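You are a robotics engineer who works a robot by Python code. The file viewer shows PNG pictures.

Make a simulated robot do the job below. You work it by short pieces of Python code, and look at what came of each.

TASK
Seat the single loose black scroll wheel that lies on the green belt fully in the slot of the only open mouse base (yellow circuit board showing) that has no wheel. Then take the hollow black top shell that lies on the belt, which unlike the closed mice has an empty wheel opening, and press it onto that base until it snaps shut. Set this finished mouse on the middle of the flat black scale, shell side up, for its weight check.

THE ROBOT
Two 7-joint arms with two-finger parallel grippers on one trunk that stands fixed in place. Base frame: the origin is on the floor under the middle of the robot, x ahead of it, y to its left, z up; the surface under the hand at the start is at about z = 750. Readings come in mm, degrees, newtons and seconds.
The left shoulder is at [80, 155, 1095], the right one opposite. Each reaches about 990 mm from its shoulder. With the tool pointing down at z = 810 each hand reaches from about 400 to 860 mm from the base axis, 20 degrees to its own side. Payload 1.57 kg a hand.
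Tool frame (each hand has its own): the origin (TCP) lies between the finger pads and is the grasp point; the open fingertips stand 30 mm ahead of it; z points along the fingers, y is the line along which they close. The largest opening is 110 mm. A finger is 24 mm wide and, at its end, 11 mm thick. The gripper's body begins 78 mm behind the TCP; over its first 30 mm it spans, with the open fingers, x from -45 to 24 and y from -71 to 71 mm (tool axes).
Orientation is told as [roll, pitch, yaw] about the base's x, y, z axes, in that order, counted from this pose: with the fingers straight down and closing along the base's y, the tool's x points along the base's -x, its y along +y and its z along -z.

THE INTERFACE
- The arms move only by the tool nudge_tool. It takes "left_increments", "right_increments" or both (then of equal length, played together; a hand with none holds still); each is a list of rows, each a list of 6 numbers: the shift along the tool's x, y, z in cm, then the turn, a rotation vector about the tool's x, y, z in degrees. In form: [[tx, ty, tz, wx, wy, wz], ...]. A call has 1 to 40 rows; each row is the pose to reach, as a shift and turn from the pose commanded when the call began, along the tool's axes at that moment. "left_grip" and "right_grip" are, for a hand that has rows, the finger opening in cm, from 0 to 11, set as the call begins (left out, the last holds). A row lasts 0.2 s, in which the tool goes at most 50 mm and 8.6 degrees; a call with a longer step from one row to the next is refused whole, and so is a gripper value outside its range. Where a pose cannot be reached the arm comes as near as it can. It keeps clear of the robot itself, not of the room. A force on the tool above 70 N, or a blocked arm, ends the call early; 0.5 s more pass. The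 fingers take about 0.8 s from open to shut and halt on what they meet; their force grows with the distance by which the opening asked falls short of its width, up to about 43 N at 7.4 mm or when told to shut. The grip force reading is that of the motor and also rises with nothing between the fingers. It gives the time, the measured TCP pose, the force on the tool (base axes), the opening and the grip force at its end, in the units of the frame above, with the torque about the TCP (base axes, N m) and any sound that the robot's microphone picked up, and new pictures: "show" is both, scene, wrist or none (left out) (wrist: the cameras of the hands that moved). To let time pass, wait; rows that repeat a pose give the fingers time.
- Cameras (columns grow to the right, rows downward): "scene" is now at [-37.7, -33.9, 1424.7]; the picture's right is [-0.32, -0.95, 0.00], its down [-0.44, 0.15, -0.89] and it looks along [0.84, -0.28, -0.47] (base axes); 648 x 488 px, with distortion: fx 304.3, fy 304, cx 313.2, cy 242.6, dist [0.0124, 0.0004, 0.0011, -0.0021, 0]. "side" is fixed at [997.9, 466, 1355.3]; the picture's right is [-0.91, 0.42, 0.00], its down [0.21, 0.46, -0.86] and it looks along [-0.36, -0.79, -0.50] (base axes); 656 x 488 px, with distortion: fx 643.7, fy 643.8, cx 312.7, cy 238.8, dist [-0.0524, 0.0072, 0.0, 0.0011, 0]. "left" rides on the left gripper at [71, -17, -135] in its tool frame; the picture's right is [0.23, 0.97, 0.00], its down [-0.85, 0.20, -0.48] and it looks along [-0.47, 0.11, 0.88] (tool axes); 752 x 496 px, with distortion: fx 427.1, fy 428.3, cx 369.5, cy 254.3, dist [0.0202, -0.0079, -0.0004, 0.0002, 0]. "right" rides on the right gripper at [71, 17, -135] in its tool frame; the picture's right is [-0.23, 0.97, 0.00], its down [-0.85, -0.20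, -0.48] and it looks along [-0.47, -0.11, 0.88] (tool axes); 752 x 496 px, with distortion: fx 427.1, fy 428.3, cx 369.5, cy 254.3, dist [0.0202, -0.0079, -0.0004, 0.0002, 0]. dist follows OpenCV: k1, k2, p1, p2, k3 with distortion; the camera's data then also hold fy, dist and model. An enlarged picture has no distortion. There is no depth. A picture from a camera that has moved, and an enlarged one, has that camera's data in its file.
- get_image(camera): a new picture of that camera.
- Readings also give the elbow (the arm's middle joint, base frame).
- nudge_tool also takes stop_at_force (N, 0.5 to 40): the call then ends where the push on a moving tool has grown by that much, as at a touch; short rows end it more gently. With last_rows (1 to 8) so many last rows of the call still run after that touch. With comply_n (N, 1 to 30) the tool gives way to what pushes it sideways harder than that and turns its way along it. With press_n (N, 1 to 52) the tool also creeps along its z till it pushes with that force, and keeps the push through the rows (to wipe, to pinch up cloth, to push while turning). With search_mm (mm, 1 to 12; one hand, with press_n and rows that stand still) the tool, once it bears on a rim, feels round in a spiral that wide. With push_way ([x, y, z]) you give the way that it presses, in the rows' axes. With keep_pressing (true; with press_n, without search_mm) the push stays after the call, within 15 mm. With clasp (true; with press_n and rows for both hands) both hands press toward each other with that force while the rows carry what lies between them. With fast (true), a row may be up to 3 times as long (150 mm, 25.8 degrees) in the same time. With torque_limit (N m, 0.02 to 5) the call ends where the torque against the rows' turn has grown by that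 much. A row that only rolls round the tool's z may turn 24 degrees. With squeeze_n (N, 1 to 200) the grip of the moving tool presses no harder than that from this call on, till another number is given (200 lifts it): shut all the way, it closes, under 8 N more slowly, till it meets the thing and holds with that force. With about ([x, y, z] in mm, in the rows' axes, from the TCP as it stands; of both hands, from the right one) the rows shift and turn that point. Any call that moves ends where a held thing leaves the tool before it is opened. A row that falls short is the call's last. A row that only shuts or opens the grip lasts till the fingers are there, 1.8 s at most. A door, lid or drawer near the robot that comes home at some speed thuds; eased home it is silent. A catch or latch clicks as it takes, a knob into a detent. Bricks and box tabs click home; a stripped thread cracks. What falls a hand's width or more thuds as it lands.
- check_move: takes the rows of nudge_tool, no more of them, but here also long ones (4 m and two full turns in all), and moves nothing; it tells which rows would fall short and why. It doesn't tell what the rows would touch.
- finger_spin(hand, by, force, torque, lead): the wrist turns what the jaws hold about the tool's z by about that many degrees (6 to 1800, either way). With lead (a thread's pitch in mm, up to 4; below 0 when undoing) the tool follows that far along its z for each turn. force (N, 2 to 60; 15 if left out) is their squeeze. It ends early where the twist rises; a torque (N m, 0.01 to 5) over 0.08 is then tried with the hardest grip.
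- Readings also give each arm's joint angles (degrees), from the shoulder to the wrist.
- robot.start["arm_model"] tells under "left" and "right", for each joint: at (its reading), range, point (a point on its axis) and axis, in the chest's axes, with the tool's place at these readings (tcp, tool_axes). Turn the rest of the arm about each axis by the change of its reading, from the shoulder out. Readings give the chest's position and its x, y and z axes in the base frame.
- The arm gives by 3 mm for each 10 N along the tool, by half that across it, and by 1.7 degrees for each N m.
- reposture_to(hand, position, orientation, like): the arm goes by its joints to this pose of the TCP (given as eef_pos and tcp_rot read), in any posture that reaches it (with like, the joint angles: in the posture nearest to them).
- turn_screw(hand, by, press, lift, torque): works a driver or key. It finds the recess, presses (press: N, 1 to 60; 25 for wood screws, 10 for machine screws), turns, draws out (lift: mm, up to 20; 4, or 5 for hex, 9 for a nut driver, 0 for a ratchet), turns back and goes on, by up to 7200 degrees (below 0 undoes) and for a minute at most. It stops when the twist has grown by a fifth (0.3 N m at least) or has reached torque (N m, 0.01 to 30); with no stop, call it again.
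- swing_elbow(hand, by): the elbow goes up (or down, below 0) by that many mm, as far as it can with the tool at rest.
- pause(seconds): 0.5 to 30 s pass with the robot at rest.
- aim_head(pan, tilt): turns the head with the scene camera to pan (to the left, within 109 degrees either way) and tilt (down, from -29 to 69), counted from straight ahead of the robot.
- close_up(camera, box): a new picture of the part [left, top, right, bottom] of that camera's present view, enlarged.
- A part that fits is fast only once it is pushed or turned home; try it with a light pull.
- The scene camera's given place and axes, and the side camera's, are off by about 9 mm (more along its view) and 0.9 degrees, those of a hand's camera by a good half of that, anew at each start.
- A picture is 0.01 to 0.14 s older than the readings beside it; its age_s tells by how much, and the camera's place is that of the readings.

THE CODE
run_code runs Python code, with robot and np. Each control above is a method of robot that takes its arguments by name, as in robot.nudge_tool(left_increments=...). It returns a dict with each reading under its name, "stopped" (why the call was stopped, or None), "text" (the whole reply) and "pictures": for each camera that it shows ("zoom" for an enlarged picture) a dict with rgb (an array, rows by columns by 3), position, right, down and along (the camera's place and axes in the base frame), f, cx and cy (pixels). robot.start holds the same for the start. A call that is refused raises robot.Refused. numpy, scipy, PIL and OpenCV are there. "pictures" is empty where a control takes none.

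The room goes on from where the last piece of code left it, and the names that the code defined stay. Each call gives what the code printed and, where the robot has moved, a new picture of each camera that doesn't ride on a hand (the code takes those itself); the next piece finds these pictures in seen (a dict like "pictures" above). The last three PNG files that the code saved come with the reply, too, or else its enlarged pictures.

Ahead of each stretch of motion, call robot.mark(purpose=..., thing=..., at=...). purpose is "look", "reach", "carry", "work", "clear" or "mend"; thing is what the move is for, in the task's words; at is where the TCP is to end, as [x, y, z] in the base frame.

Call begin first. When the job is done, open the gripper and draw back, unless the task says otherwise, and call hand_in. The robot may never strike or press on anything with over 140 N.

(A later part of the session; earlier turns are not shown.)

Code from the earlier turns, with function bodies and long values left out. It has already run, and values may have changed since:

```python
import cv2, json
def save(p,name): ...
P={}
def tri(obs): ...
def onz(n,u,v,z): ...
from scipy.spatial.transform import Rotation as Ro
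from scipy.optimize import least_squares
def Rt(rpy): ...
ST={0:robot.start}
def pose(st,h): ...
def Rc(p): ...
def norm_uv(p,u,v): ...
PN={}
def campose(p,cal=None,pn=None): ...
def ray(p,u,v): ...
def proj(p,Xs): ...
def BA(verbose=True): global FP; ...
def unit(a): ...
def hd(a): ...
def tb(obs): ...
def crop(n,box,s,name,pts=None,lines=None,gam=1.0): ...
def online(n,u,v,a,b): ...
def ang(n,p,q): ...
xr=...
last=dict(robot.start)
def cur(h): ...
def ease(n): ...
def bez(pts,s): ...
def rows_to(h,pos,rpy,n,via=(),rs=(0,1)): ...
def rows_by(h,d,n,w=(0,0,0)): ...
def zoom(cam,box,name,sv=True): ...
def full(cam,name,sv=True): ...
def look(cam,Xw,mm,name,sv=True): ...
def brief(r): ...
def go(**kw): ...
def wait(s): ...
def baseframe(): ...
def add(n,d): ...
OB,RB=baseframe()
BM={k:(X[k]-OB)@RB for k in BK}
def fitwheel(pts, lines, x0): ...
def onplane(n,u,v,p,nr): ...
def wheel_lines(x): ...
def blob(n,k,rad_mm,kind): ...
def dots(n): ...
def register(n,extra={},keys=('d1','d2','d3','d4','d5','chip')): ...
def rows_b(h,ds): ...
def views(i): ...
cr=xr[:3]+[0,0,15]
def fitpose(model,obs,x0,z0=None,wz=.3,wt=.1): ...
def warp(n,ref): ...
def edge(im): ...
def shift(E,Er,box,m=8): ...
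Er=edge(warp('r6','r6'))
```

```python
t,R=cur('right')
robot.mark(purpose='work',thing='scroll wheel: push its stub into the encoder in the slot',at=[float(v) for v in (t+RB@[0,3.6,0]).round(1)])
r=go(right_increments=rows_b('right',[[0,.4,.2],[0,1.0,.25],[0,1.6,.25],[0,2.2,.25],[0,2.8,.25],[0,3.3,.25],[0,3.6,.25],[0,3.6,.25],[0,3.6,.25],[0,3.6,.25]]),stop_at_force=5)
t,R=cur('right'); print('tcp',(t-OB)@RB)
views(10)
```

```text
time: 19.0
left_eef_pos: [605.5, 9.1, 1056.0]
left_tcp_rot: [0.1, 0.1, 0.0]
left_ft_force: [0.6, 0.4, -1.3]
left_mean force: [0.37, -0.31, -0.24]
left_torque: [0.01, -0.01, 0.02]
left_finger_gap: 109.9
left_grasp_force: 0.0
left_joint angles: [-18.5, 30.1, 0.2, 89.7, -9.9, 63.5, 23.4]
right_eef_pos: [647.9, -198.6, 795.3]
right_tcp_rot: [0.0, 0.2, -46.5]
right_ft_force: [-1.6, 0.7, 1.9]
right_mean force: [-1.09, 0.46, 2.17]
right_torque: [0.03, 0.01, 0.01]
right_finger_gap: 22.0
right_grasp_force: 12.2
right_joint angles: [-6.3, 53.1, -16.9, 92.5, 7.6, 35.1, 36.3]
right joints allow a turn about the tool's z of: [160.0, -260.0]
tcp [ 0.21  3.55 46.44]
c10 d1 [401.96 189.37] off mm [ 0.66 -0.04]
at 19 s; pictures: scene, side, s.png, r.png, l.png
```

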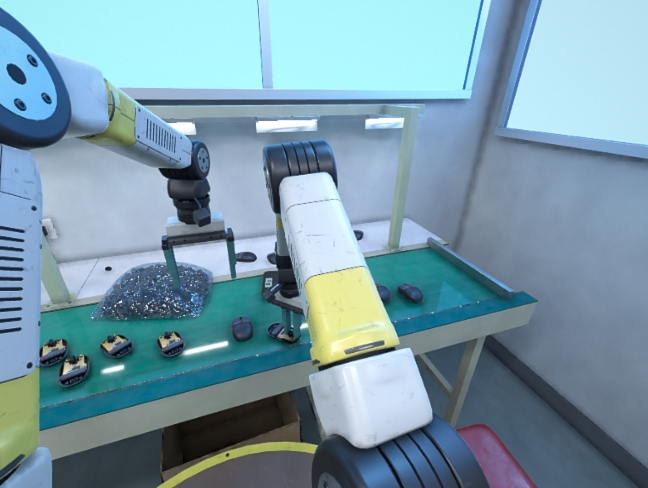

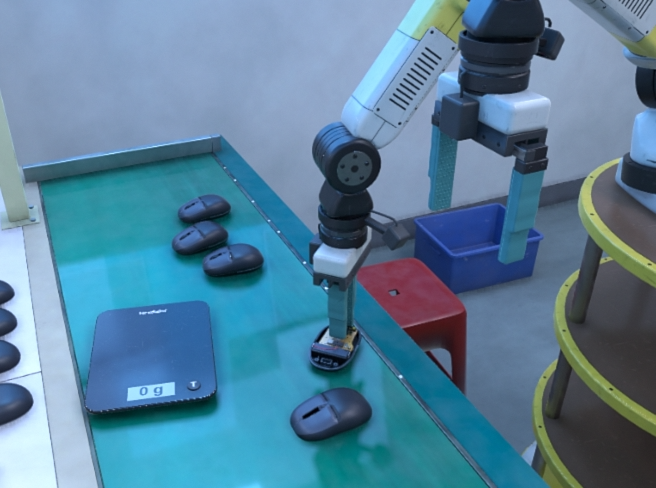

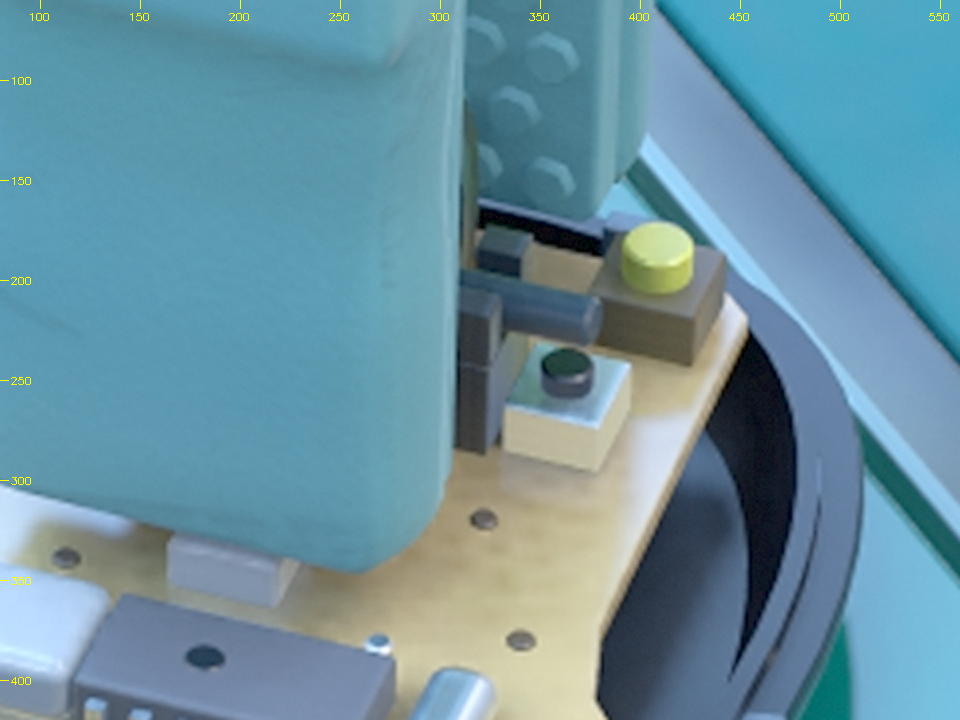

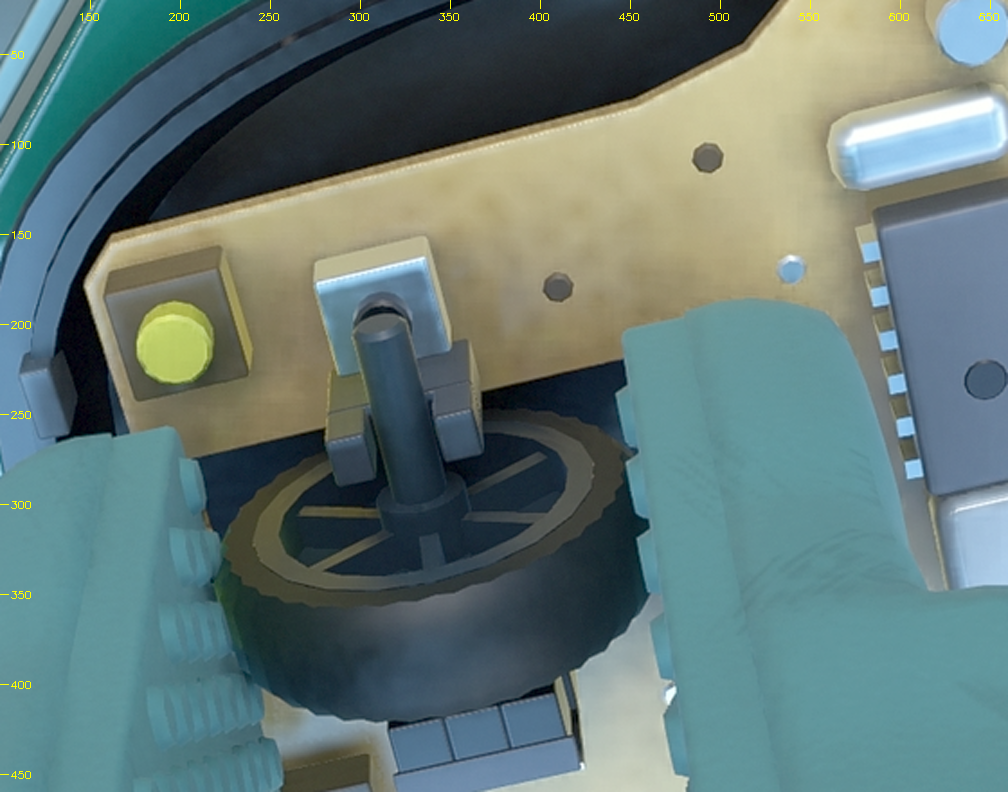

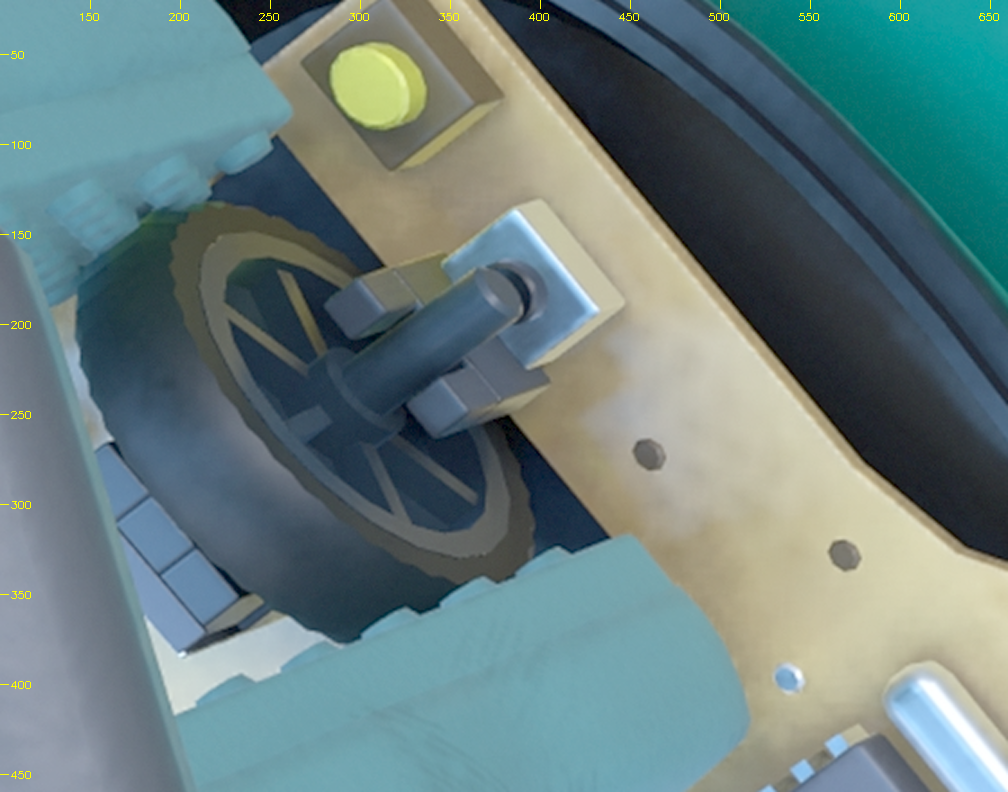

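```python
OB0,RB0=OB.copy(),RB.copy()
def setbase(obs):
    global OB,RB
    x,e=fitpose(BM,obs,np.r_[OB,0,0,hd(RB[:,0])],z0=OB0[2],wz=.02,wt=.02)
    print('base',(x[:3]-OB0)@RB0,x[3:],e); OB=x[:3]; RB=Ro.from_euler('z',x[5],degrees=True).as_matrix()
def O(n,d): return [(k,n,*uv) for k,uv in d.items()]
PN[('left',10)]=PN[('left',8)]
setbase(O('s10',dict(d2=(340.5,380),d3=(321.5,319.5),d4=(113,338.5),chip=(182.5,388)))+O('l10',dict(d2=(569,328),d3=(460.5,272),B=(307,67.5),pF=(297,190))))
register('r10',dict(B=(197,213),pF=(295,277),pR=(355,263),d2=(493,107),d3=(410,179),chip=(647,230.5)))
register('l10',dict(B=(307,67.5),pF=(297,190)))
register('s10')
print(tb([('r10',311,202,),('l10',380,182),('s10',377,220)]))
print('finger',tb([('r10',446,203),('l10',450,316)]), tb([('r10',197,256),('l10',263,82),('s10',379,170)]))
E=edge(warp('r10','r6'))
print({k:shift(E,Er,b) for k,b in dict(end=[297,183,327,206],ring=[250,305,420,355],spokeL=[262,290,312,335],fingR=[452,200,500,260],fingL=[165,300,212,440]).items()})
crop('c10',[160,80,520,380],2.6,'b',gam=.55)
full('right','r10f'); full('left','l10f')
```

```text
base [0.17 2.46 0.  ] [   0.      0.   -135.36] 0.16514341191645315
r10 7 [ 1.2  -0.22  0.17 -0.02  0.02  0.25] rms mm 0.07727505789639631
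l10 4 [ 0.93 -0.02  0.09  0.    0.02 -0.03] rms mm 0.04338865565895591
s10 5 [-0.04  0.   -0.08  0.    0.    0.  ] rms mm 0.056739335546250595
(array([ -0.31, -15.28,  18.66]), [0.13, 0.13, 0.02])
finger (array([-11.96, -11.25,  16.61]), [0.01, 0.01]) (array([ 11.65, -11.57,  15.93]), [0.08, 0.18, 0.25])
{'end': array([0.15, 1.85, 0.87]), 'ring': array([0.55, 2.45, 0.85]), 'spokeL': array([0.35, 0.35, 0.82]), 'fingR': array([-0.05,  0.35,  0.96]), 'fingL': array([ 0.05, -0.25,  0.89])}
at 19 s; pictures: b.png, r10f.png, l10f.png
```

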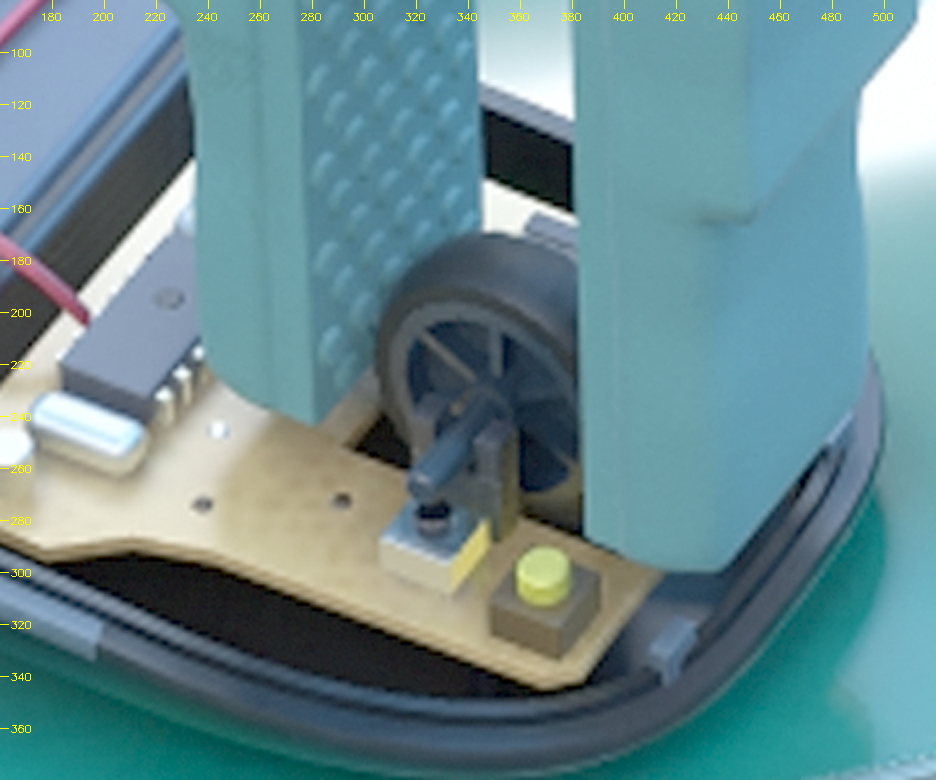

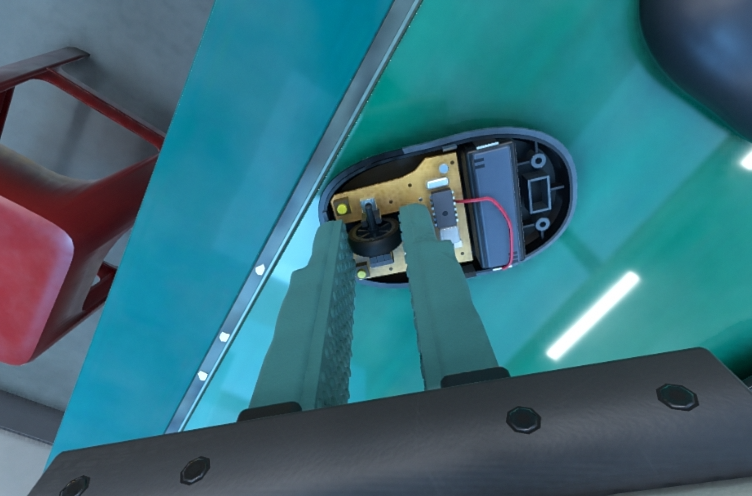

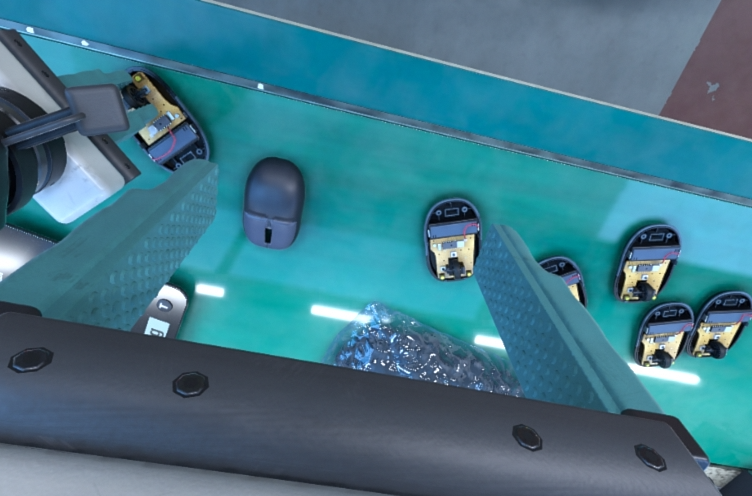

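```python
def avg(n,h='right'):
    Fs=[];Ts=[]
    for i in range(n):
        r=robot.pause(seconds=0.5); Fs.append(r[h+'_mean force']); Ts.append(r[h+'_torque'])
    last.update(r); ST[len(ST)]=dict(last)
    print('F',np.mean(Fs,0)@RB,'T Nmm',np.mean(Ts,0)@RB*1000,'+-',np.std(Ts,0)*1000/np.sqrt(n))
avg(10)
look('right',OB+RB@[0,-3,18],48,'r11',False); look('left',OB+RB@[0,-3,18],60,'l11',False)
print(dots('r11'),dots('l11'))
crop('r11',[150,0,600,496],2,'r',gam=.5); crop('l11',[150,50,560,450],2.4,'l',gam=.5)
```

```text
F [ 1.   -0.83  2.27] T Nmm [-28.34   8.31  13.  ] +- [6.96 7.24 7.08]
r11 d3 [457.01  50.36] off mm [-1.33  0.13]
l11 d2 [701.85 336.35] off mm [-0.95 -0.01]
l11 d3 [573.95 270.86] off mm [-0.99  0.01]
None None
at 24 s; pictures: scene, side, r.png, l.png
```

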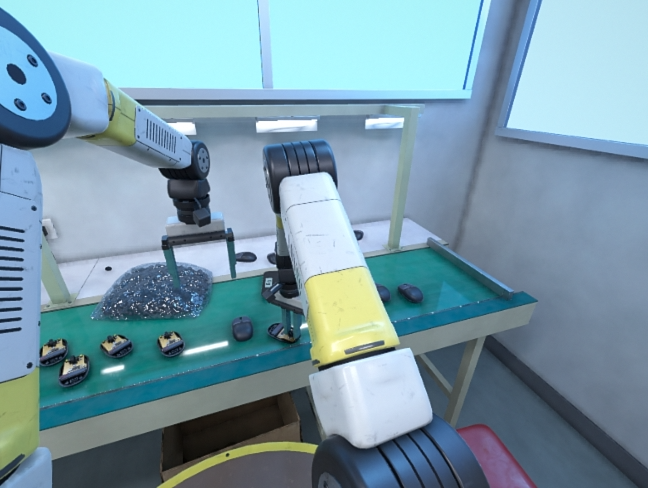

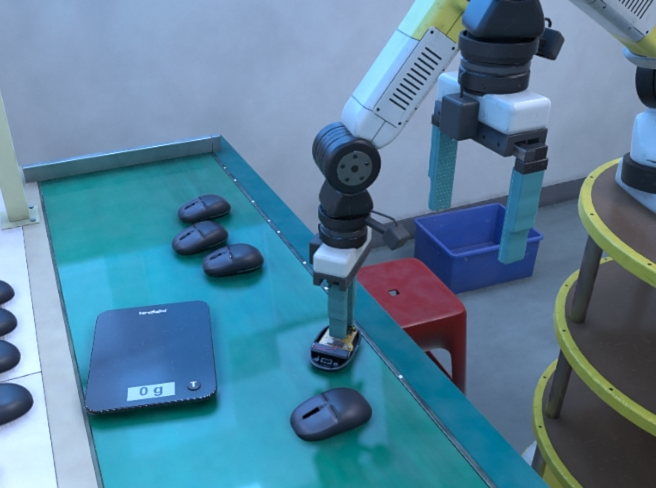

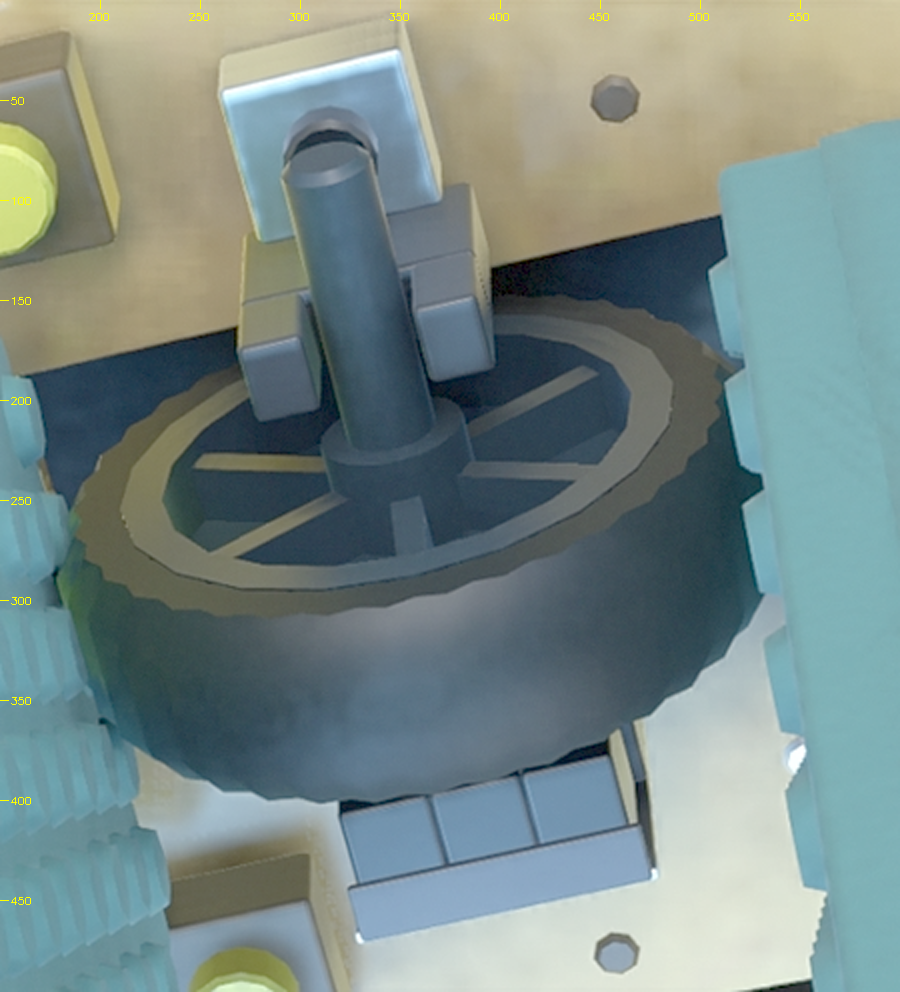

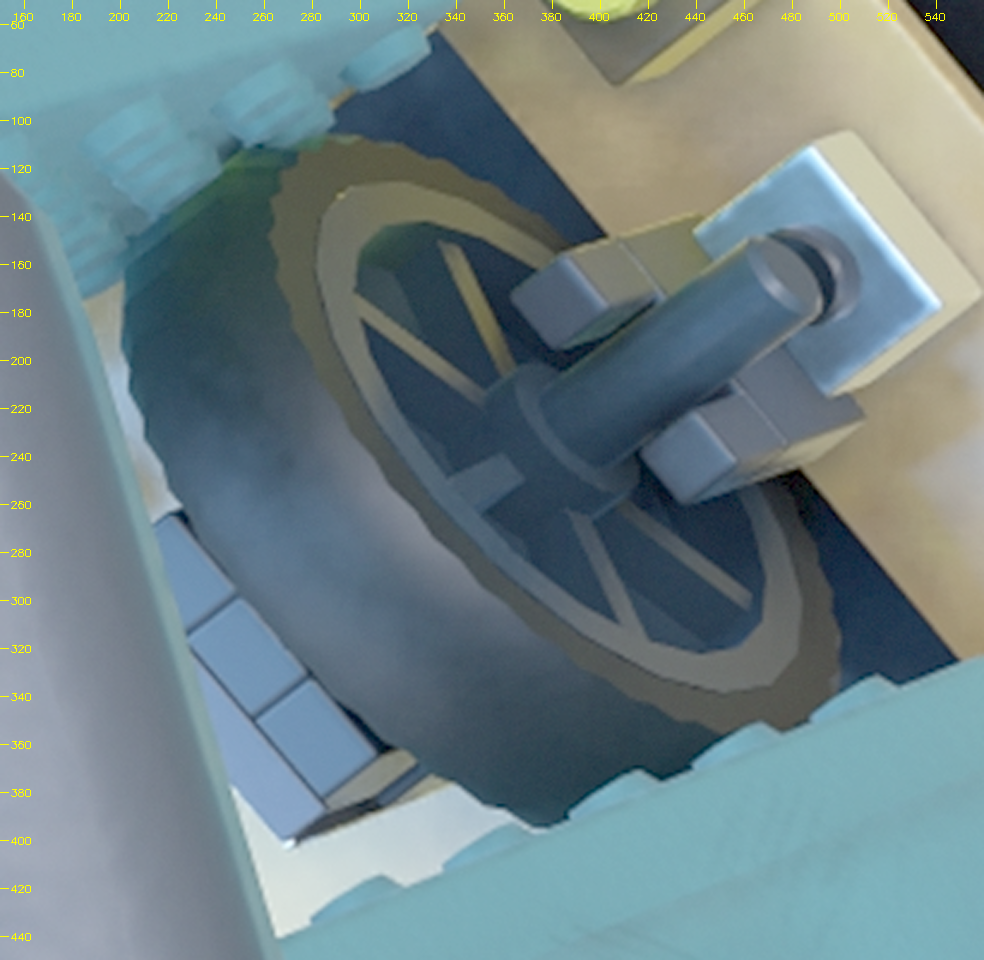

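```python
def rows_bw(h,ds):
    p0,Ra=cur(h); return [[float(v) for v in np.r_[Ra.T@(RB@np.array(d[:3],float))/10,Ra.T@(RB@np.array(d[3:],float))]] for d in ds]
a=[0.15,-0.3,.6,1.2,2.2,1.0]
r=go(right_increments=rows_bw('right',[np.array(a)*.4,np.array(a)*.8,a,a,a]),about=[2,0,27.7])
t,R=cur('right'); print('tcp',(t-OB)@RB)
views(12)
```

```text
time: 25.2
left_eef_pos: [605.6, 9.1, 1056.0]
left_tcp_rot: [0.1, 0.1, 0.0]
left_ft_force: [-0.1, -0.2, -0.5]
left_mean force: [-0.33, 0.23, -0.42]
left_torque: [0.03, 0.02, 0.0]
left_finger_gap: 109.9
left_grasp_force: 0.0
left_joint angles: [-18.5, 30.0, 0.2, 89.8, -9.9, 63.4, 23.4]
right_eef_pos: [645.7, -198.1, 795.4]
right_tcp_rot: [2.2, -1.0, -45.6]
right_ft_force: [0.6, 0.4, 0.2]
right_mean force: [-0.08, 0.15, -0.26]
right_torque: [-0.02, 0.0, 0.0]
right_finger_gap: 22.0
right_grasp_force: 12.2
right_joint angles: [-5.2, 51.7, -15.6, 95.3, 7.9, 31.2, 34.3]
right joints allow a turn about the tool's z of: [170.0, -260.0]
tcp [ 1.28 -0.81 46.54]
s12 d2 [366.09 380.83] off mm [-0.12 -0.69]
s12 d3 [345.77 319.76] off mm [-0.34 -0.66]
s12 d4 [136.98 341.04] off mm [-0.15 -0.54]
s12 d5 [ 56.55 322.85] off mm [-0.23 -0.43]
s12 chip [207.62 390.27] off mm [-0.04 -0.61]
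c12 d2 [227.9  273.27] off mm [0.92 0.06]
c12 d3 [281.5 271. ] off mm [ 0.96 -0.12]
c12 chip [217.   195.38] off mm [1.32 0.4 ]
at 25 s; pictures: scene, side, s.png, r.png, l.png
```

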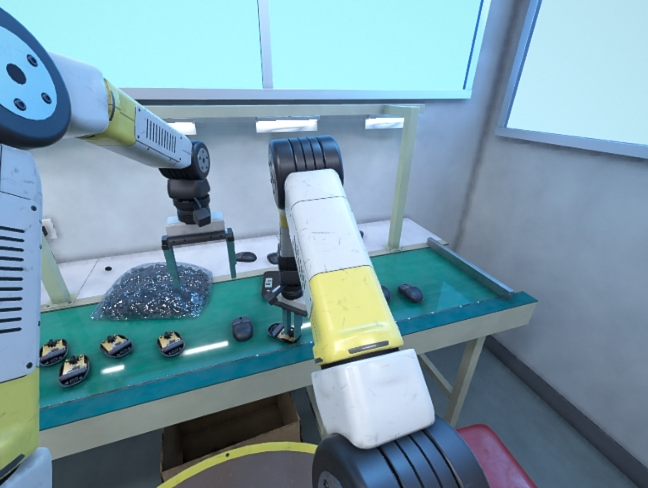

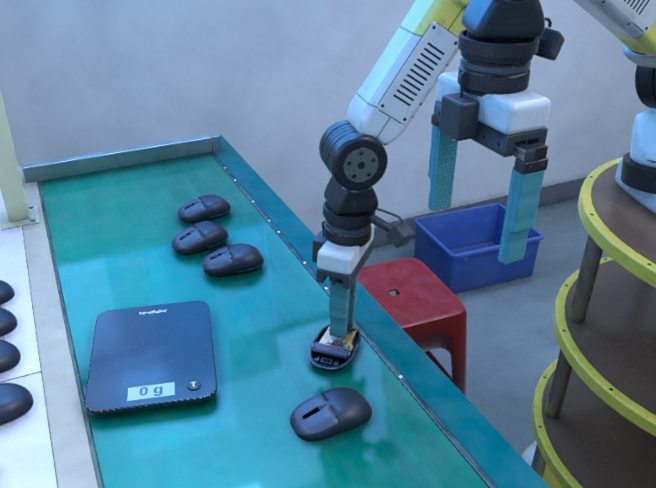

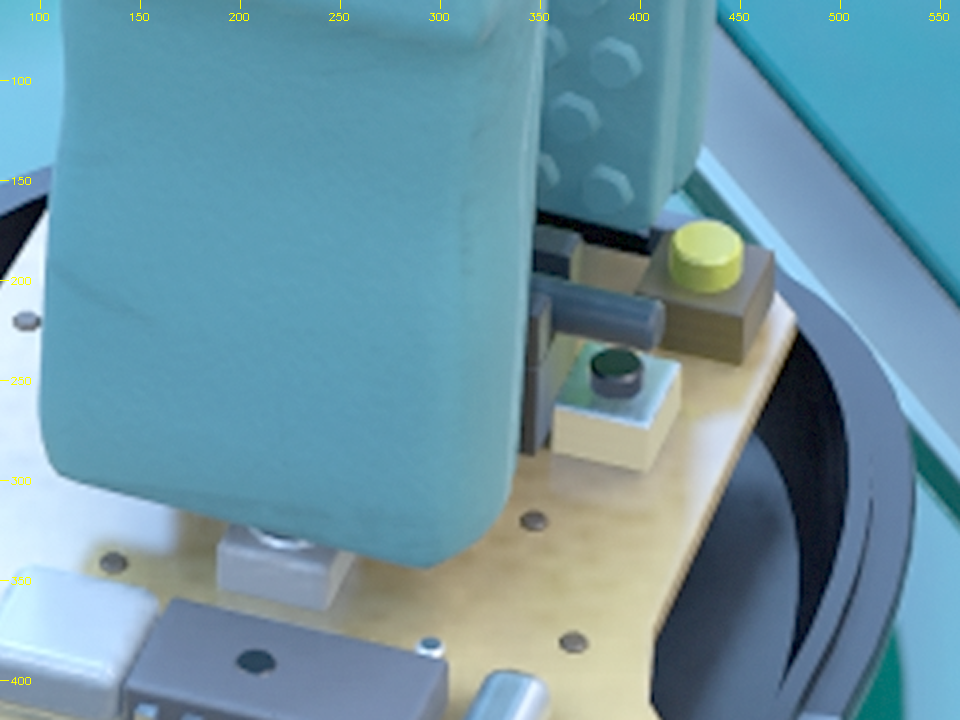

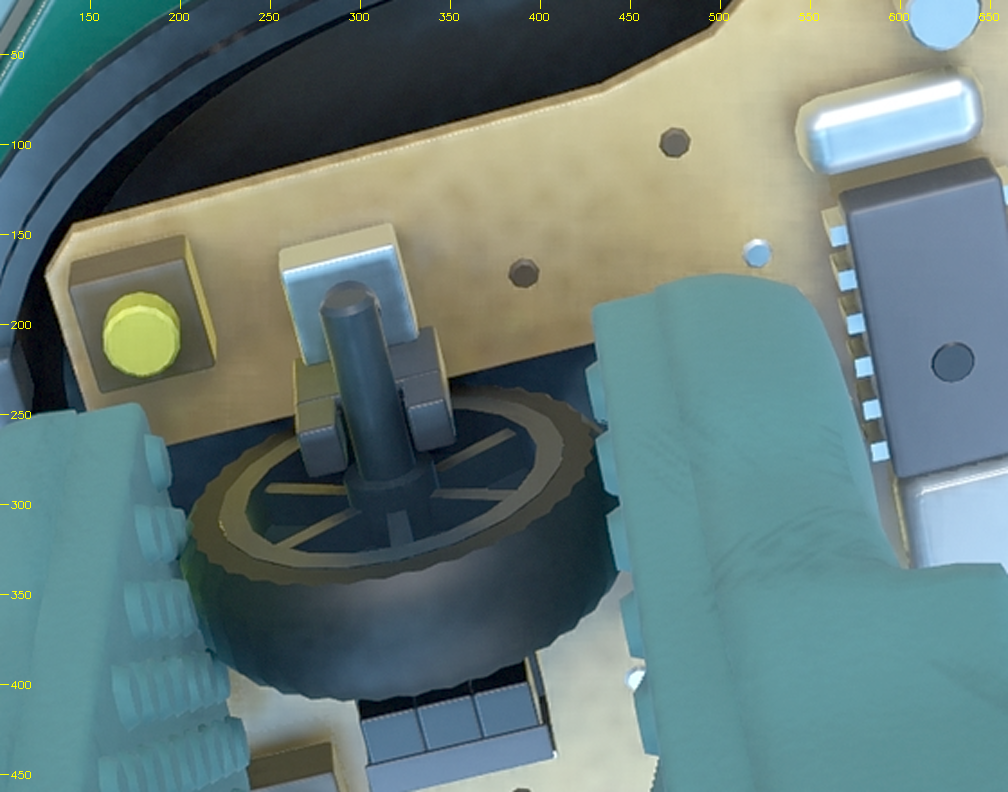

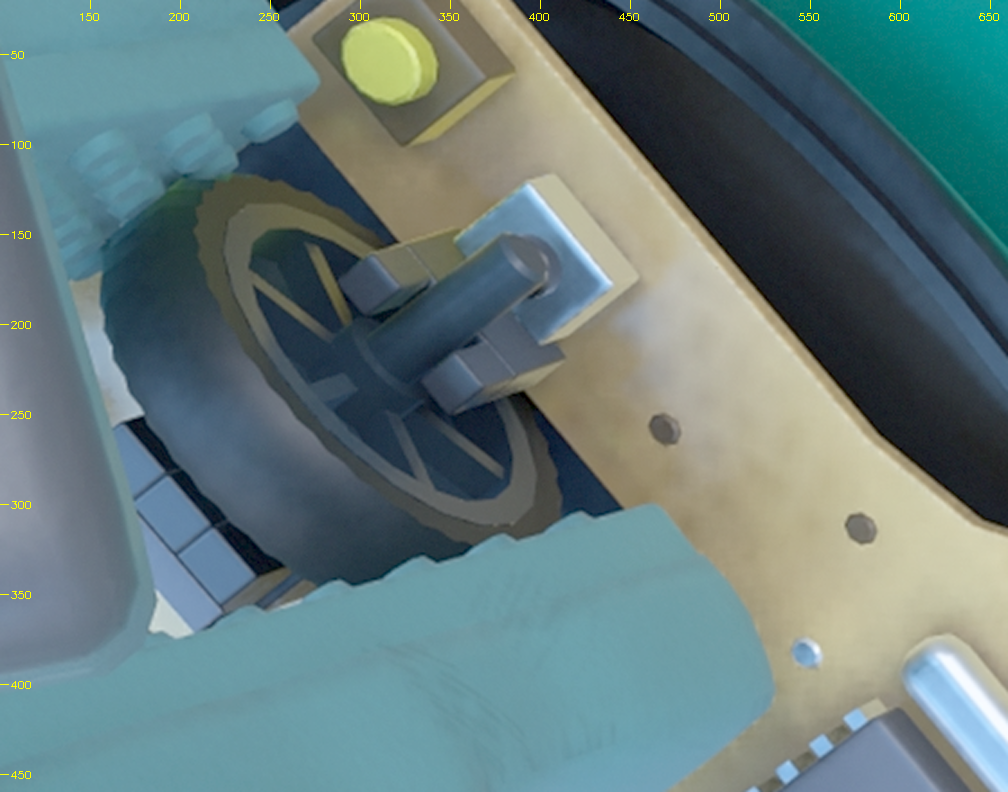

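```python
def sdots(n):
    return {k:blob(n,k,2.3,'dark')[0] for k in ['d1','d2','d3','d4','d5','chip'] if blob(n,k,2.3,'dark') is not None}
PN[('left',12)]=PN[('left',8)]
setbase(O('s12',sdots('s12'))+O('l12',dict(d2=(578.5,313),d3=(469.5,258),B=(313,54),pF=(307,177))))
register('r12',dict(B=(178.5,208),pF=(279,271),pR=(339.5,256.5),d2=(475,98.5),d3=(391,171),chip=(629,221)))
register('l12',dict(B=(313,54),pF=(307,177)))
register('s12')
print(tb([('r12',293.5,187),('l12',392,165),('s12',408.5,222.5)]))
print('finger',tb([('r12',429,190),('l12',466,299)]), tb([('r12',179,243),('l12',278,64),('s12',409,177)]))
crop('c12',[160,80,520,380],2.6,'b',gam=.55)
crop('s12',[320,150,460,300],6,'a',gam=.55)
```

```text
base [0.84 3.09 0.  ] [   0.      0.   -134.82] 0.2423393238486936
r12 6 [ 2.04 -1.02  0.46 -0.    0.01  0.1 ] rms mm 0.047283194435215274
l12 4 [ 0.96  0.1  -0.05  0.01  0.02 -0.  ] rms mm 0.07856440502240002
s12 5 [ 0.    0.04 -0.04  0.    0.01  0.06] rms mm 0.042508673385934906
(array([ -0.35, -16.02,  18.6 ]), [0.07, 0.13, 0.09])
finger (array([-11.98, -11.32,  15.37]), [0.03, 0.03]) (array([ 11.55, -12.22,  15.27]), [0.22, 0.24, 0.42])
at 25 s; pictures: b.png, a.png
```

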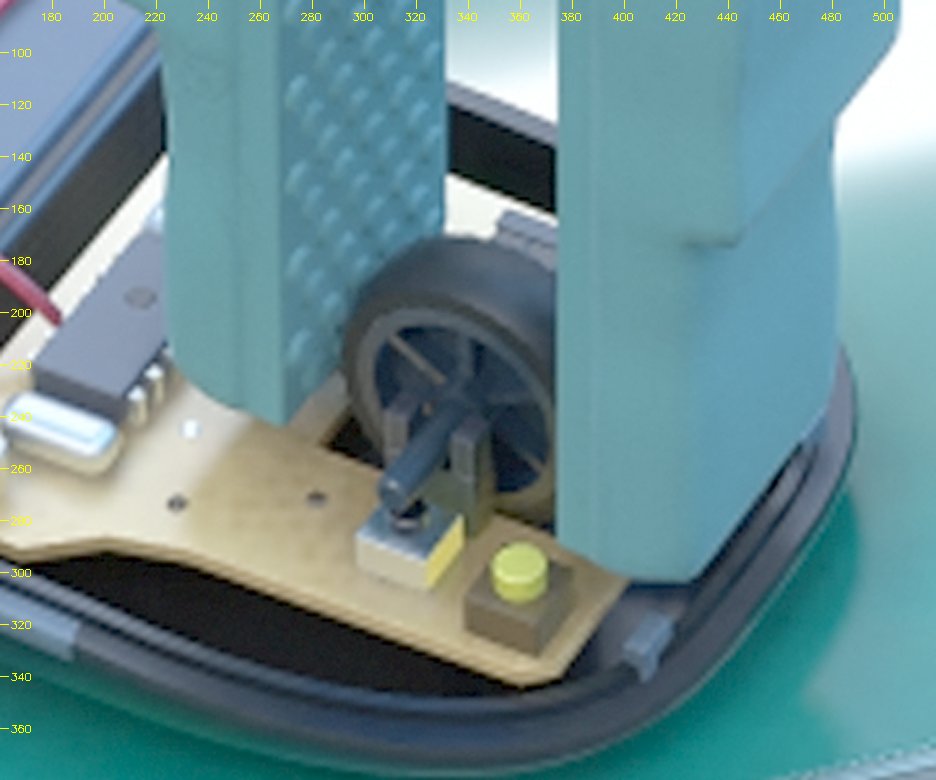

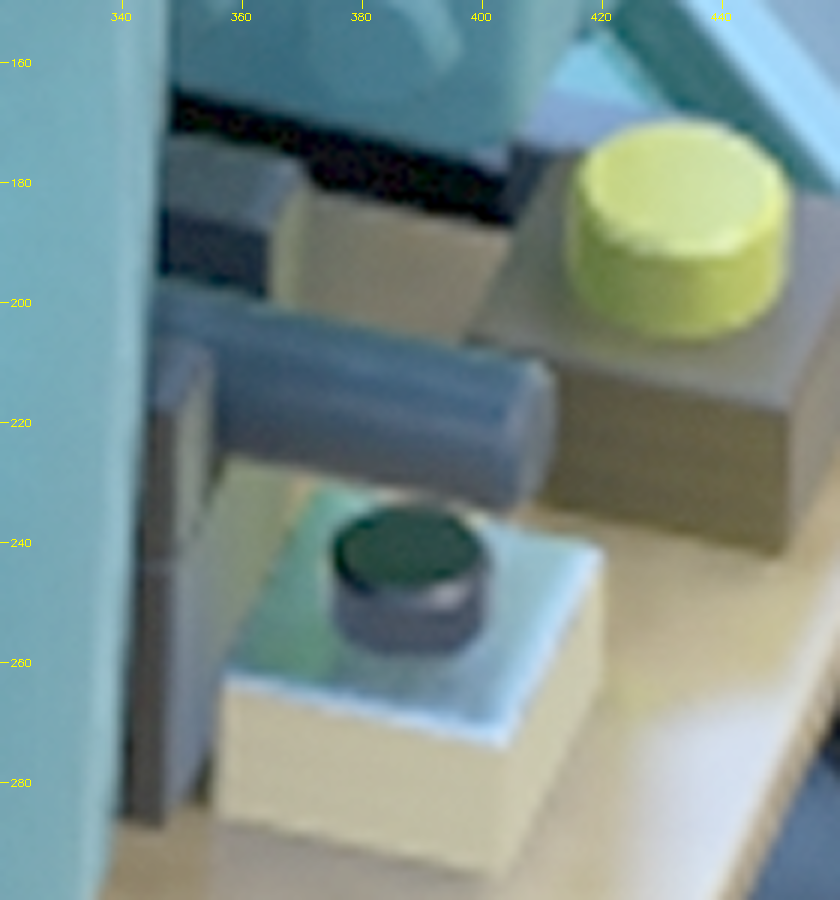

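```python
r=go(right_increments=rows_b('right',[[0,.4,-.1],[0,.9,-.1],[0,1.4,-.1],[0,1.9,-.1],[0,2.4,-.1],[0,2.8,-.1],[0,3.0,-.1],[0,3.0,-.1],[0,3.0,-.1]]),stop_at_force=5)
t,R=cur('right'); print('tcp',(t-OB)@RB)
views(13)
```

```text
time: 27.2
left_eef_pos: [605.6, 9.1, 1056.0]
left_tcp_rot: [0.1, 0.1, 0.0]
left_ft_force: [0.0, 0.6, -1.2]
left_mean force: [-0.24, -0.36, 0.0]
left_torque: [0.01, 0.0, 0.01]
left_finger_gap: 109.9
left_grasp_force: 0.1
left_joint angles: [-18.5, 30.1, 0.2, 89.7, -9.9, 63.5, 23.4]
right_eef_pos: [647.2, -200.8, 795.4]
right_tcp_rot: [2.2, -1.0, -45.5]
right_ft_force: [-1.8, 0.9, 1.7]
right_mean force: [-0.63, 0.58, 1.74]
right_torque: [-0.03, -0.01, -0.01]
right_finger_gap: 22.0
right_grasp_force: 12.4
right_joint angles: [-4.9, 51.9, -15.6, 94.7, 7.9, 31.6, 34.2]
right joints allow a turn about the tool's z of: [170.0, -260.0]
tcp [ 1.44  1.53 46.54]
r13 d1 [423.05 460.42] off mm [0.26 1.28]
r13 d2 [498.75  93.31] off mm [-0.67  1.13]
r13 d3 [416.7  168.27] off mm [-0.54  1.39]
r13 chip [655.51 212.69] off mm [-0.38  0.87]
s13 d2 [354.9  376.19] off mm [-1.14 -0.57]
s13 d3 [332.51 315.46] off mm [-1.5  -0.53]
s13 d4 [125.25 339.84] off mm [-1.2 -0.2]
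s13 d5 [ 43.54 323.07] off mm [-1.39  0.  ]
s13 chip [197.74 388.17] off mm [-0.99 -0.33]
c13 d2 [233.05 269.17] off mm [ 0.91 -0.68]
c13 d3 [286.51 266.19] off mm [ 0.93 -0.93]
c13 chip [219.76 191.76] off mm [ 1.03 -0.29]
at 27 s; pictures: scene, side, s.png, r.png, l.png
```

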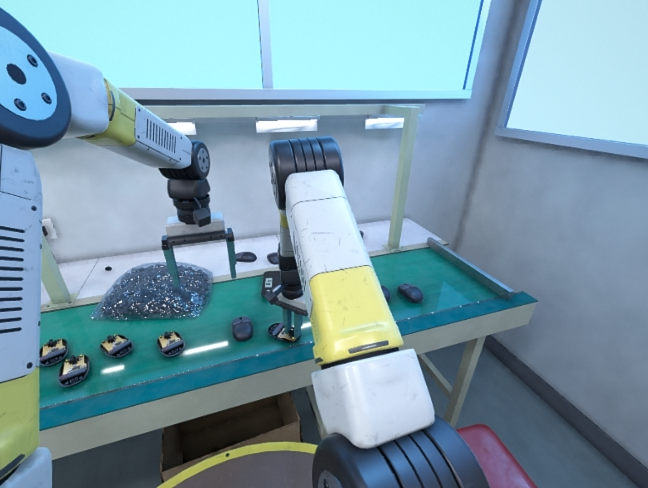

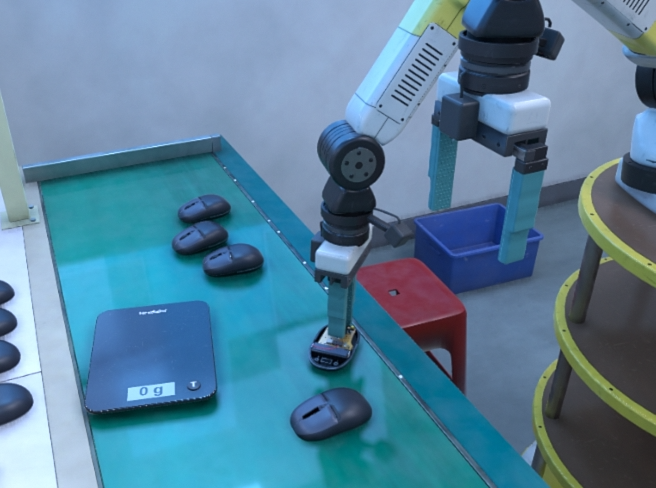

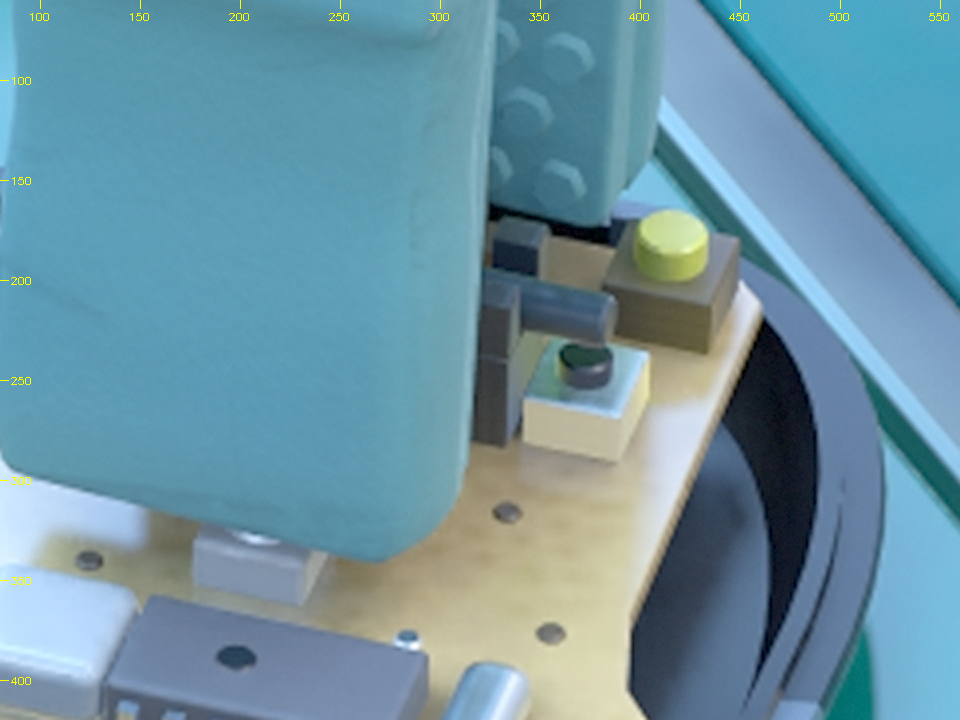

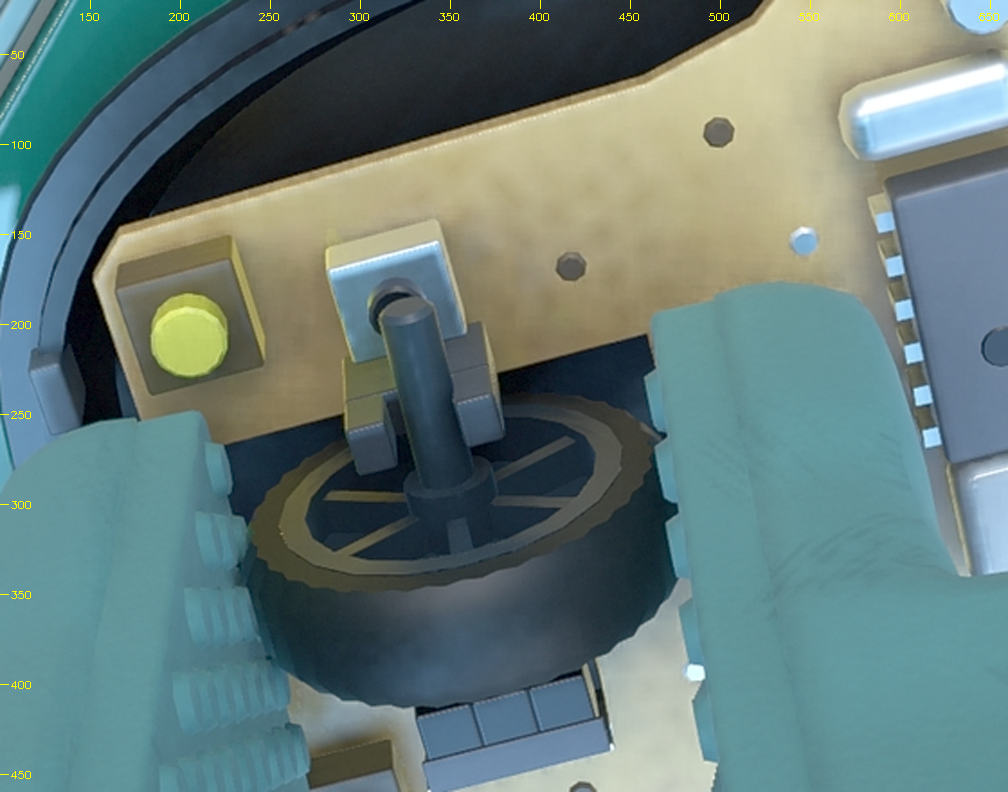

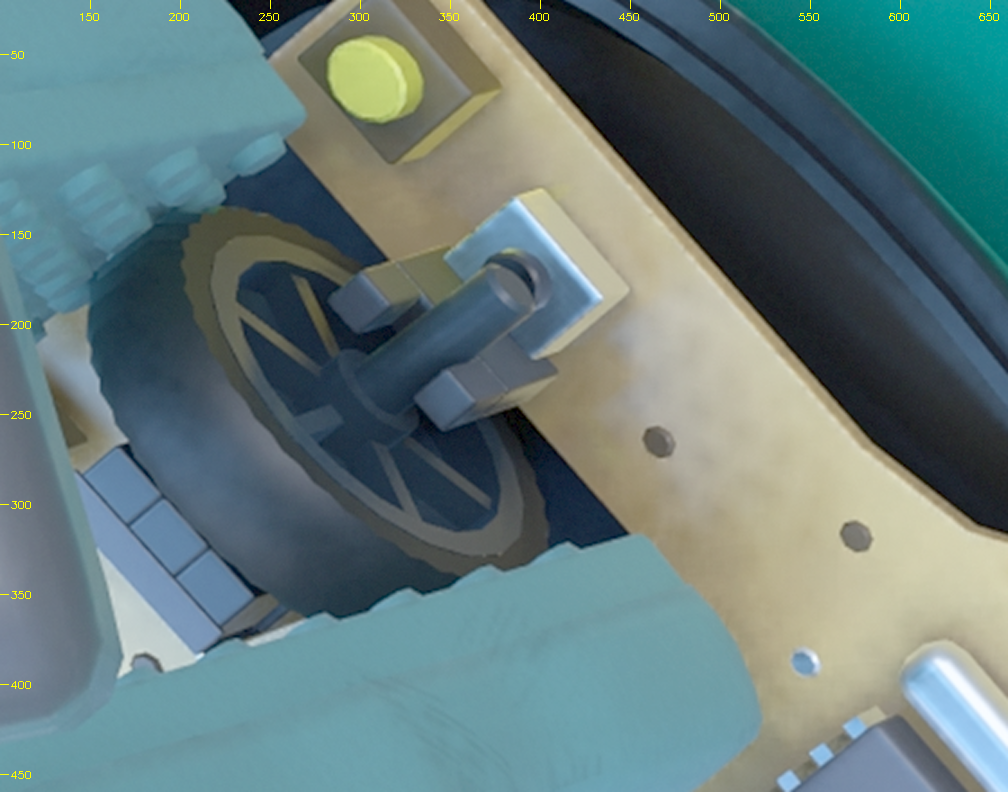

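```python
PN[('left',13)]=PN[('left',8)]
setbase(O('s13',sdots('s13'))+O('l13',dict(d2=(575.5,317.5),d3=(466,265),B=(305,64),pF=(299,186))))
register('r13',dict(B=(205,209),pF=(306,270),pR=(366.5,253.5),d2=(498.75,93.3),d3=(416.7,168.3),chip=(655.5,212.7)))
register('l13',dict(B=(305,64),pF=(299,186)))
register('s13')
print(tb([('r13',326.5,192),('l13',384,181),('s13',384.5,219.5)]))
E=edge(warp('r13','r6'))
print({k:shift(E,Er,b) for k,b in dict(end=[297,183,327,206],ring=[250,305,420,355],spokeL=[262,290,312,335],fingR=[452,200,500,260],fingL=[165,300,212,440]).items()})
crop('c13',[160,80,520,380],2.6,'b',gam=.55)
crop('s13',[300,150,440,300],6,'a',gam=.55)
avg(8)
```

```text
base [0.76 4.88 0.  ] [  -0.      0.   -133.39] 0.22778623519100816
r13 7 [ 0.61 -0.04  0.47 -0.02  0.    0.07] rms mm 0.06463558791274003
l13 4 [ 0.91 -0.05  0.11  0.01  0.02 -0.03] rms mm 0.0642523702788074
s13 5 [-0.    0.03 -0.03  0.    0.01  0.03] rms mm 0.04295086743371693
(array([ -0.8 , -15.19,  18.42]), [0.03, 0.05, 0.05])
{'end': array([0.35, 1.85, 0.86]), 'ring': array([0.55, 2.55, 0.85]), 'spokeL': array([0.55, 0.45, 0.82]), 'fingR': array([0.05, 0.35, 0.95]), 'fingL': array([ 0.05, -0.25,  0.88])}
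F [ 0.15 -0.6   1.51] T Nmm [12.52  4.95  3.75] +- [6.37 7.23 4.66]
at 31 s; pictures: scene, side, b.png, a.png
```

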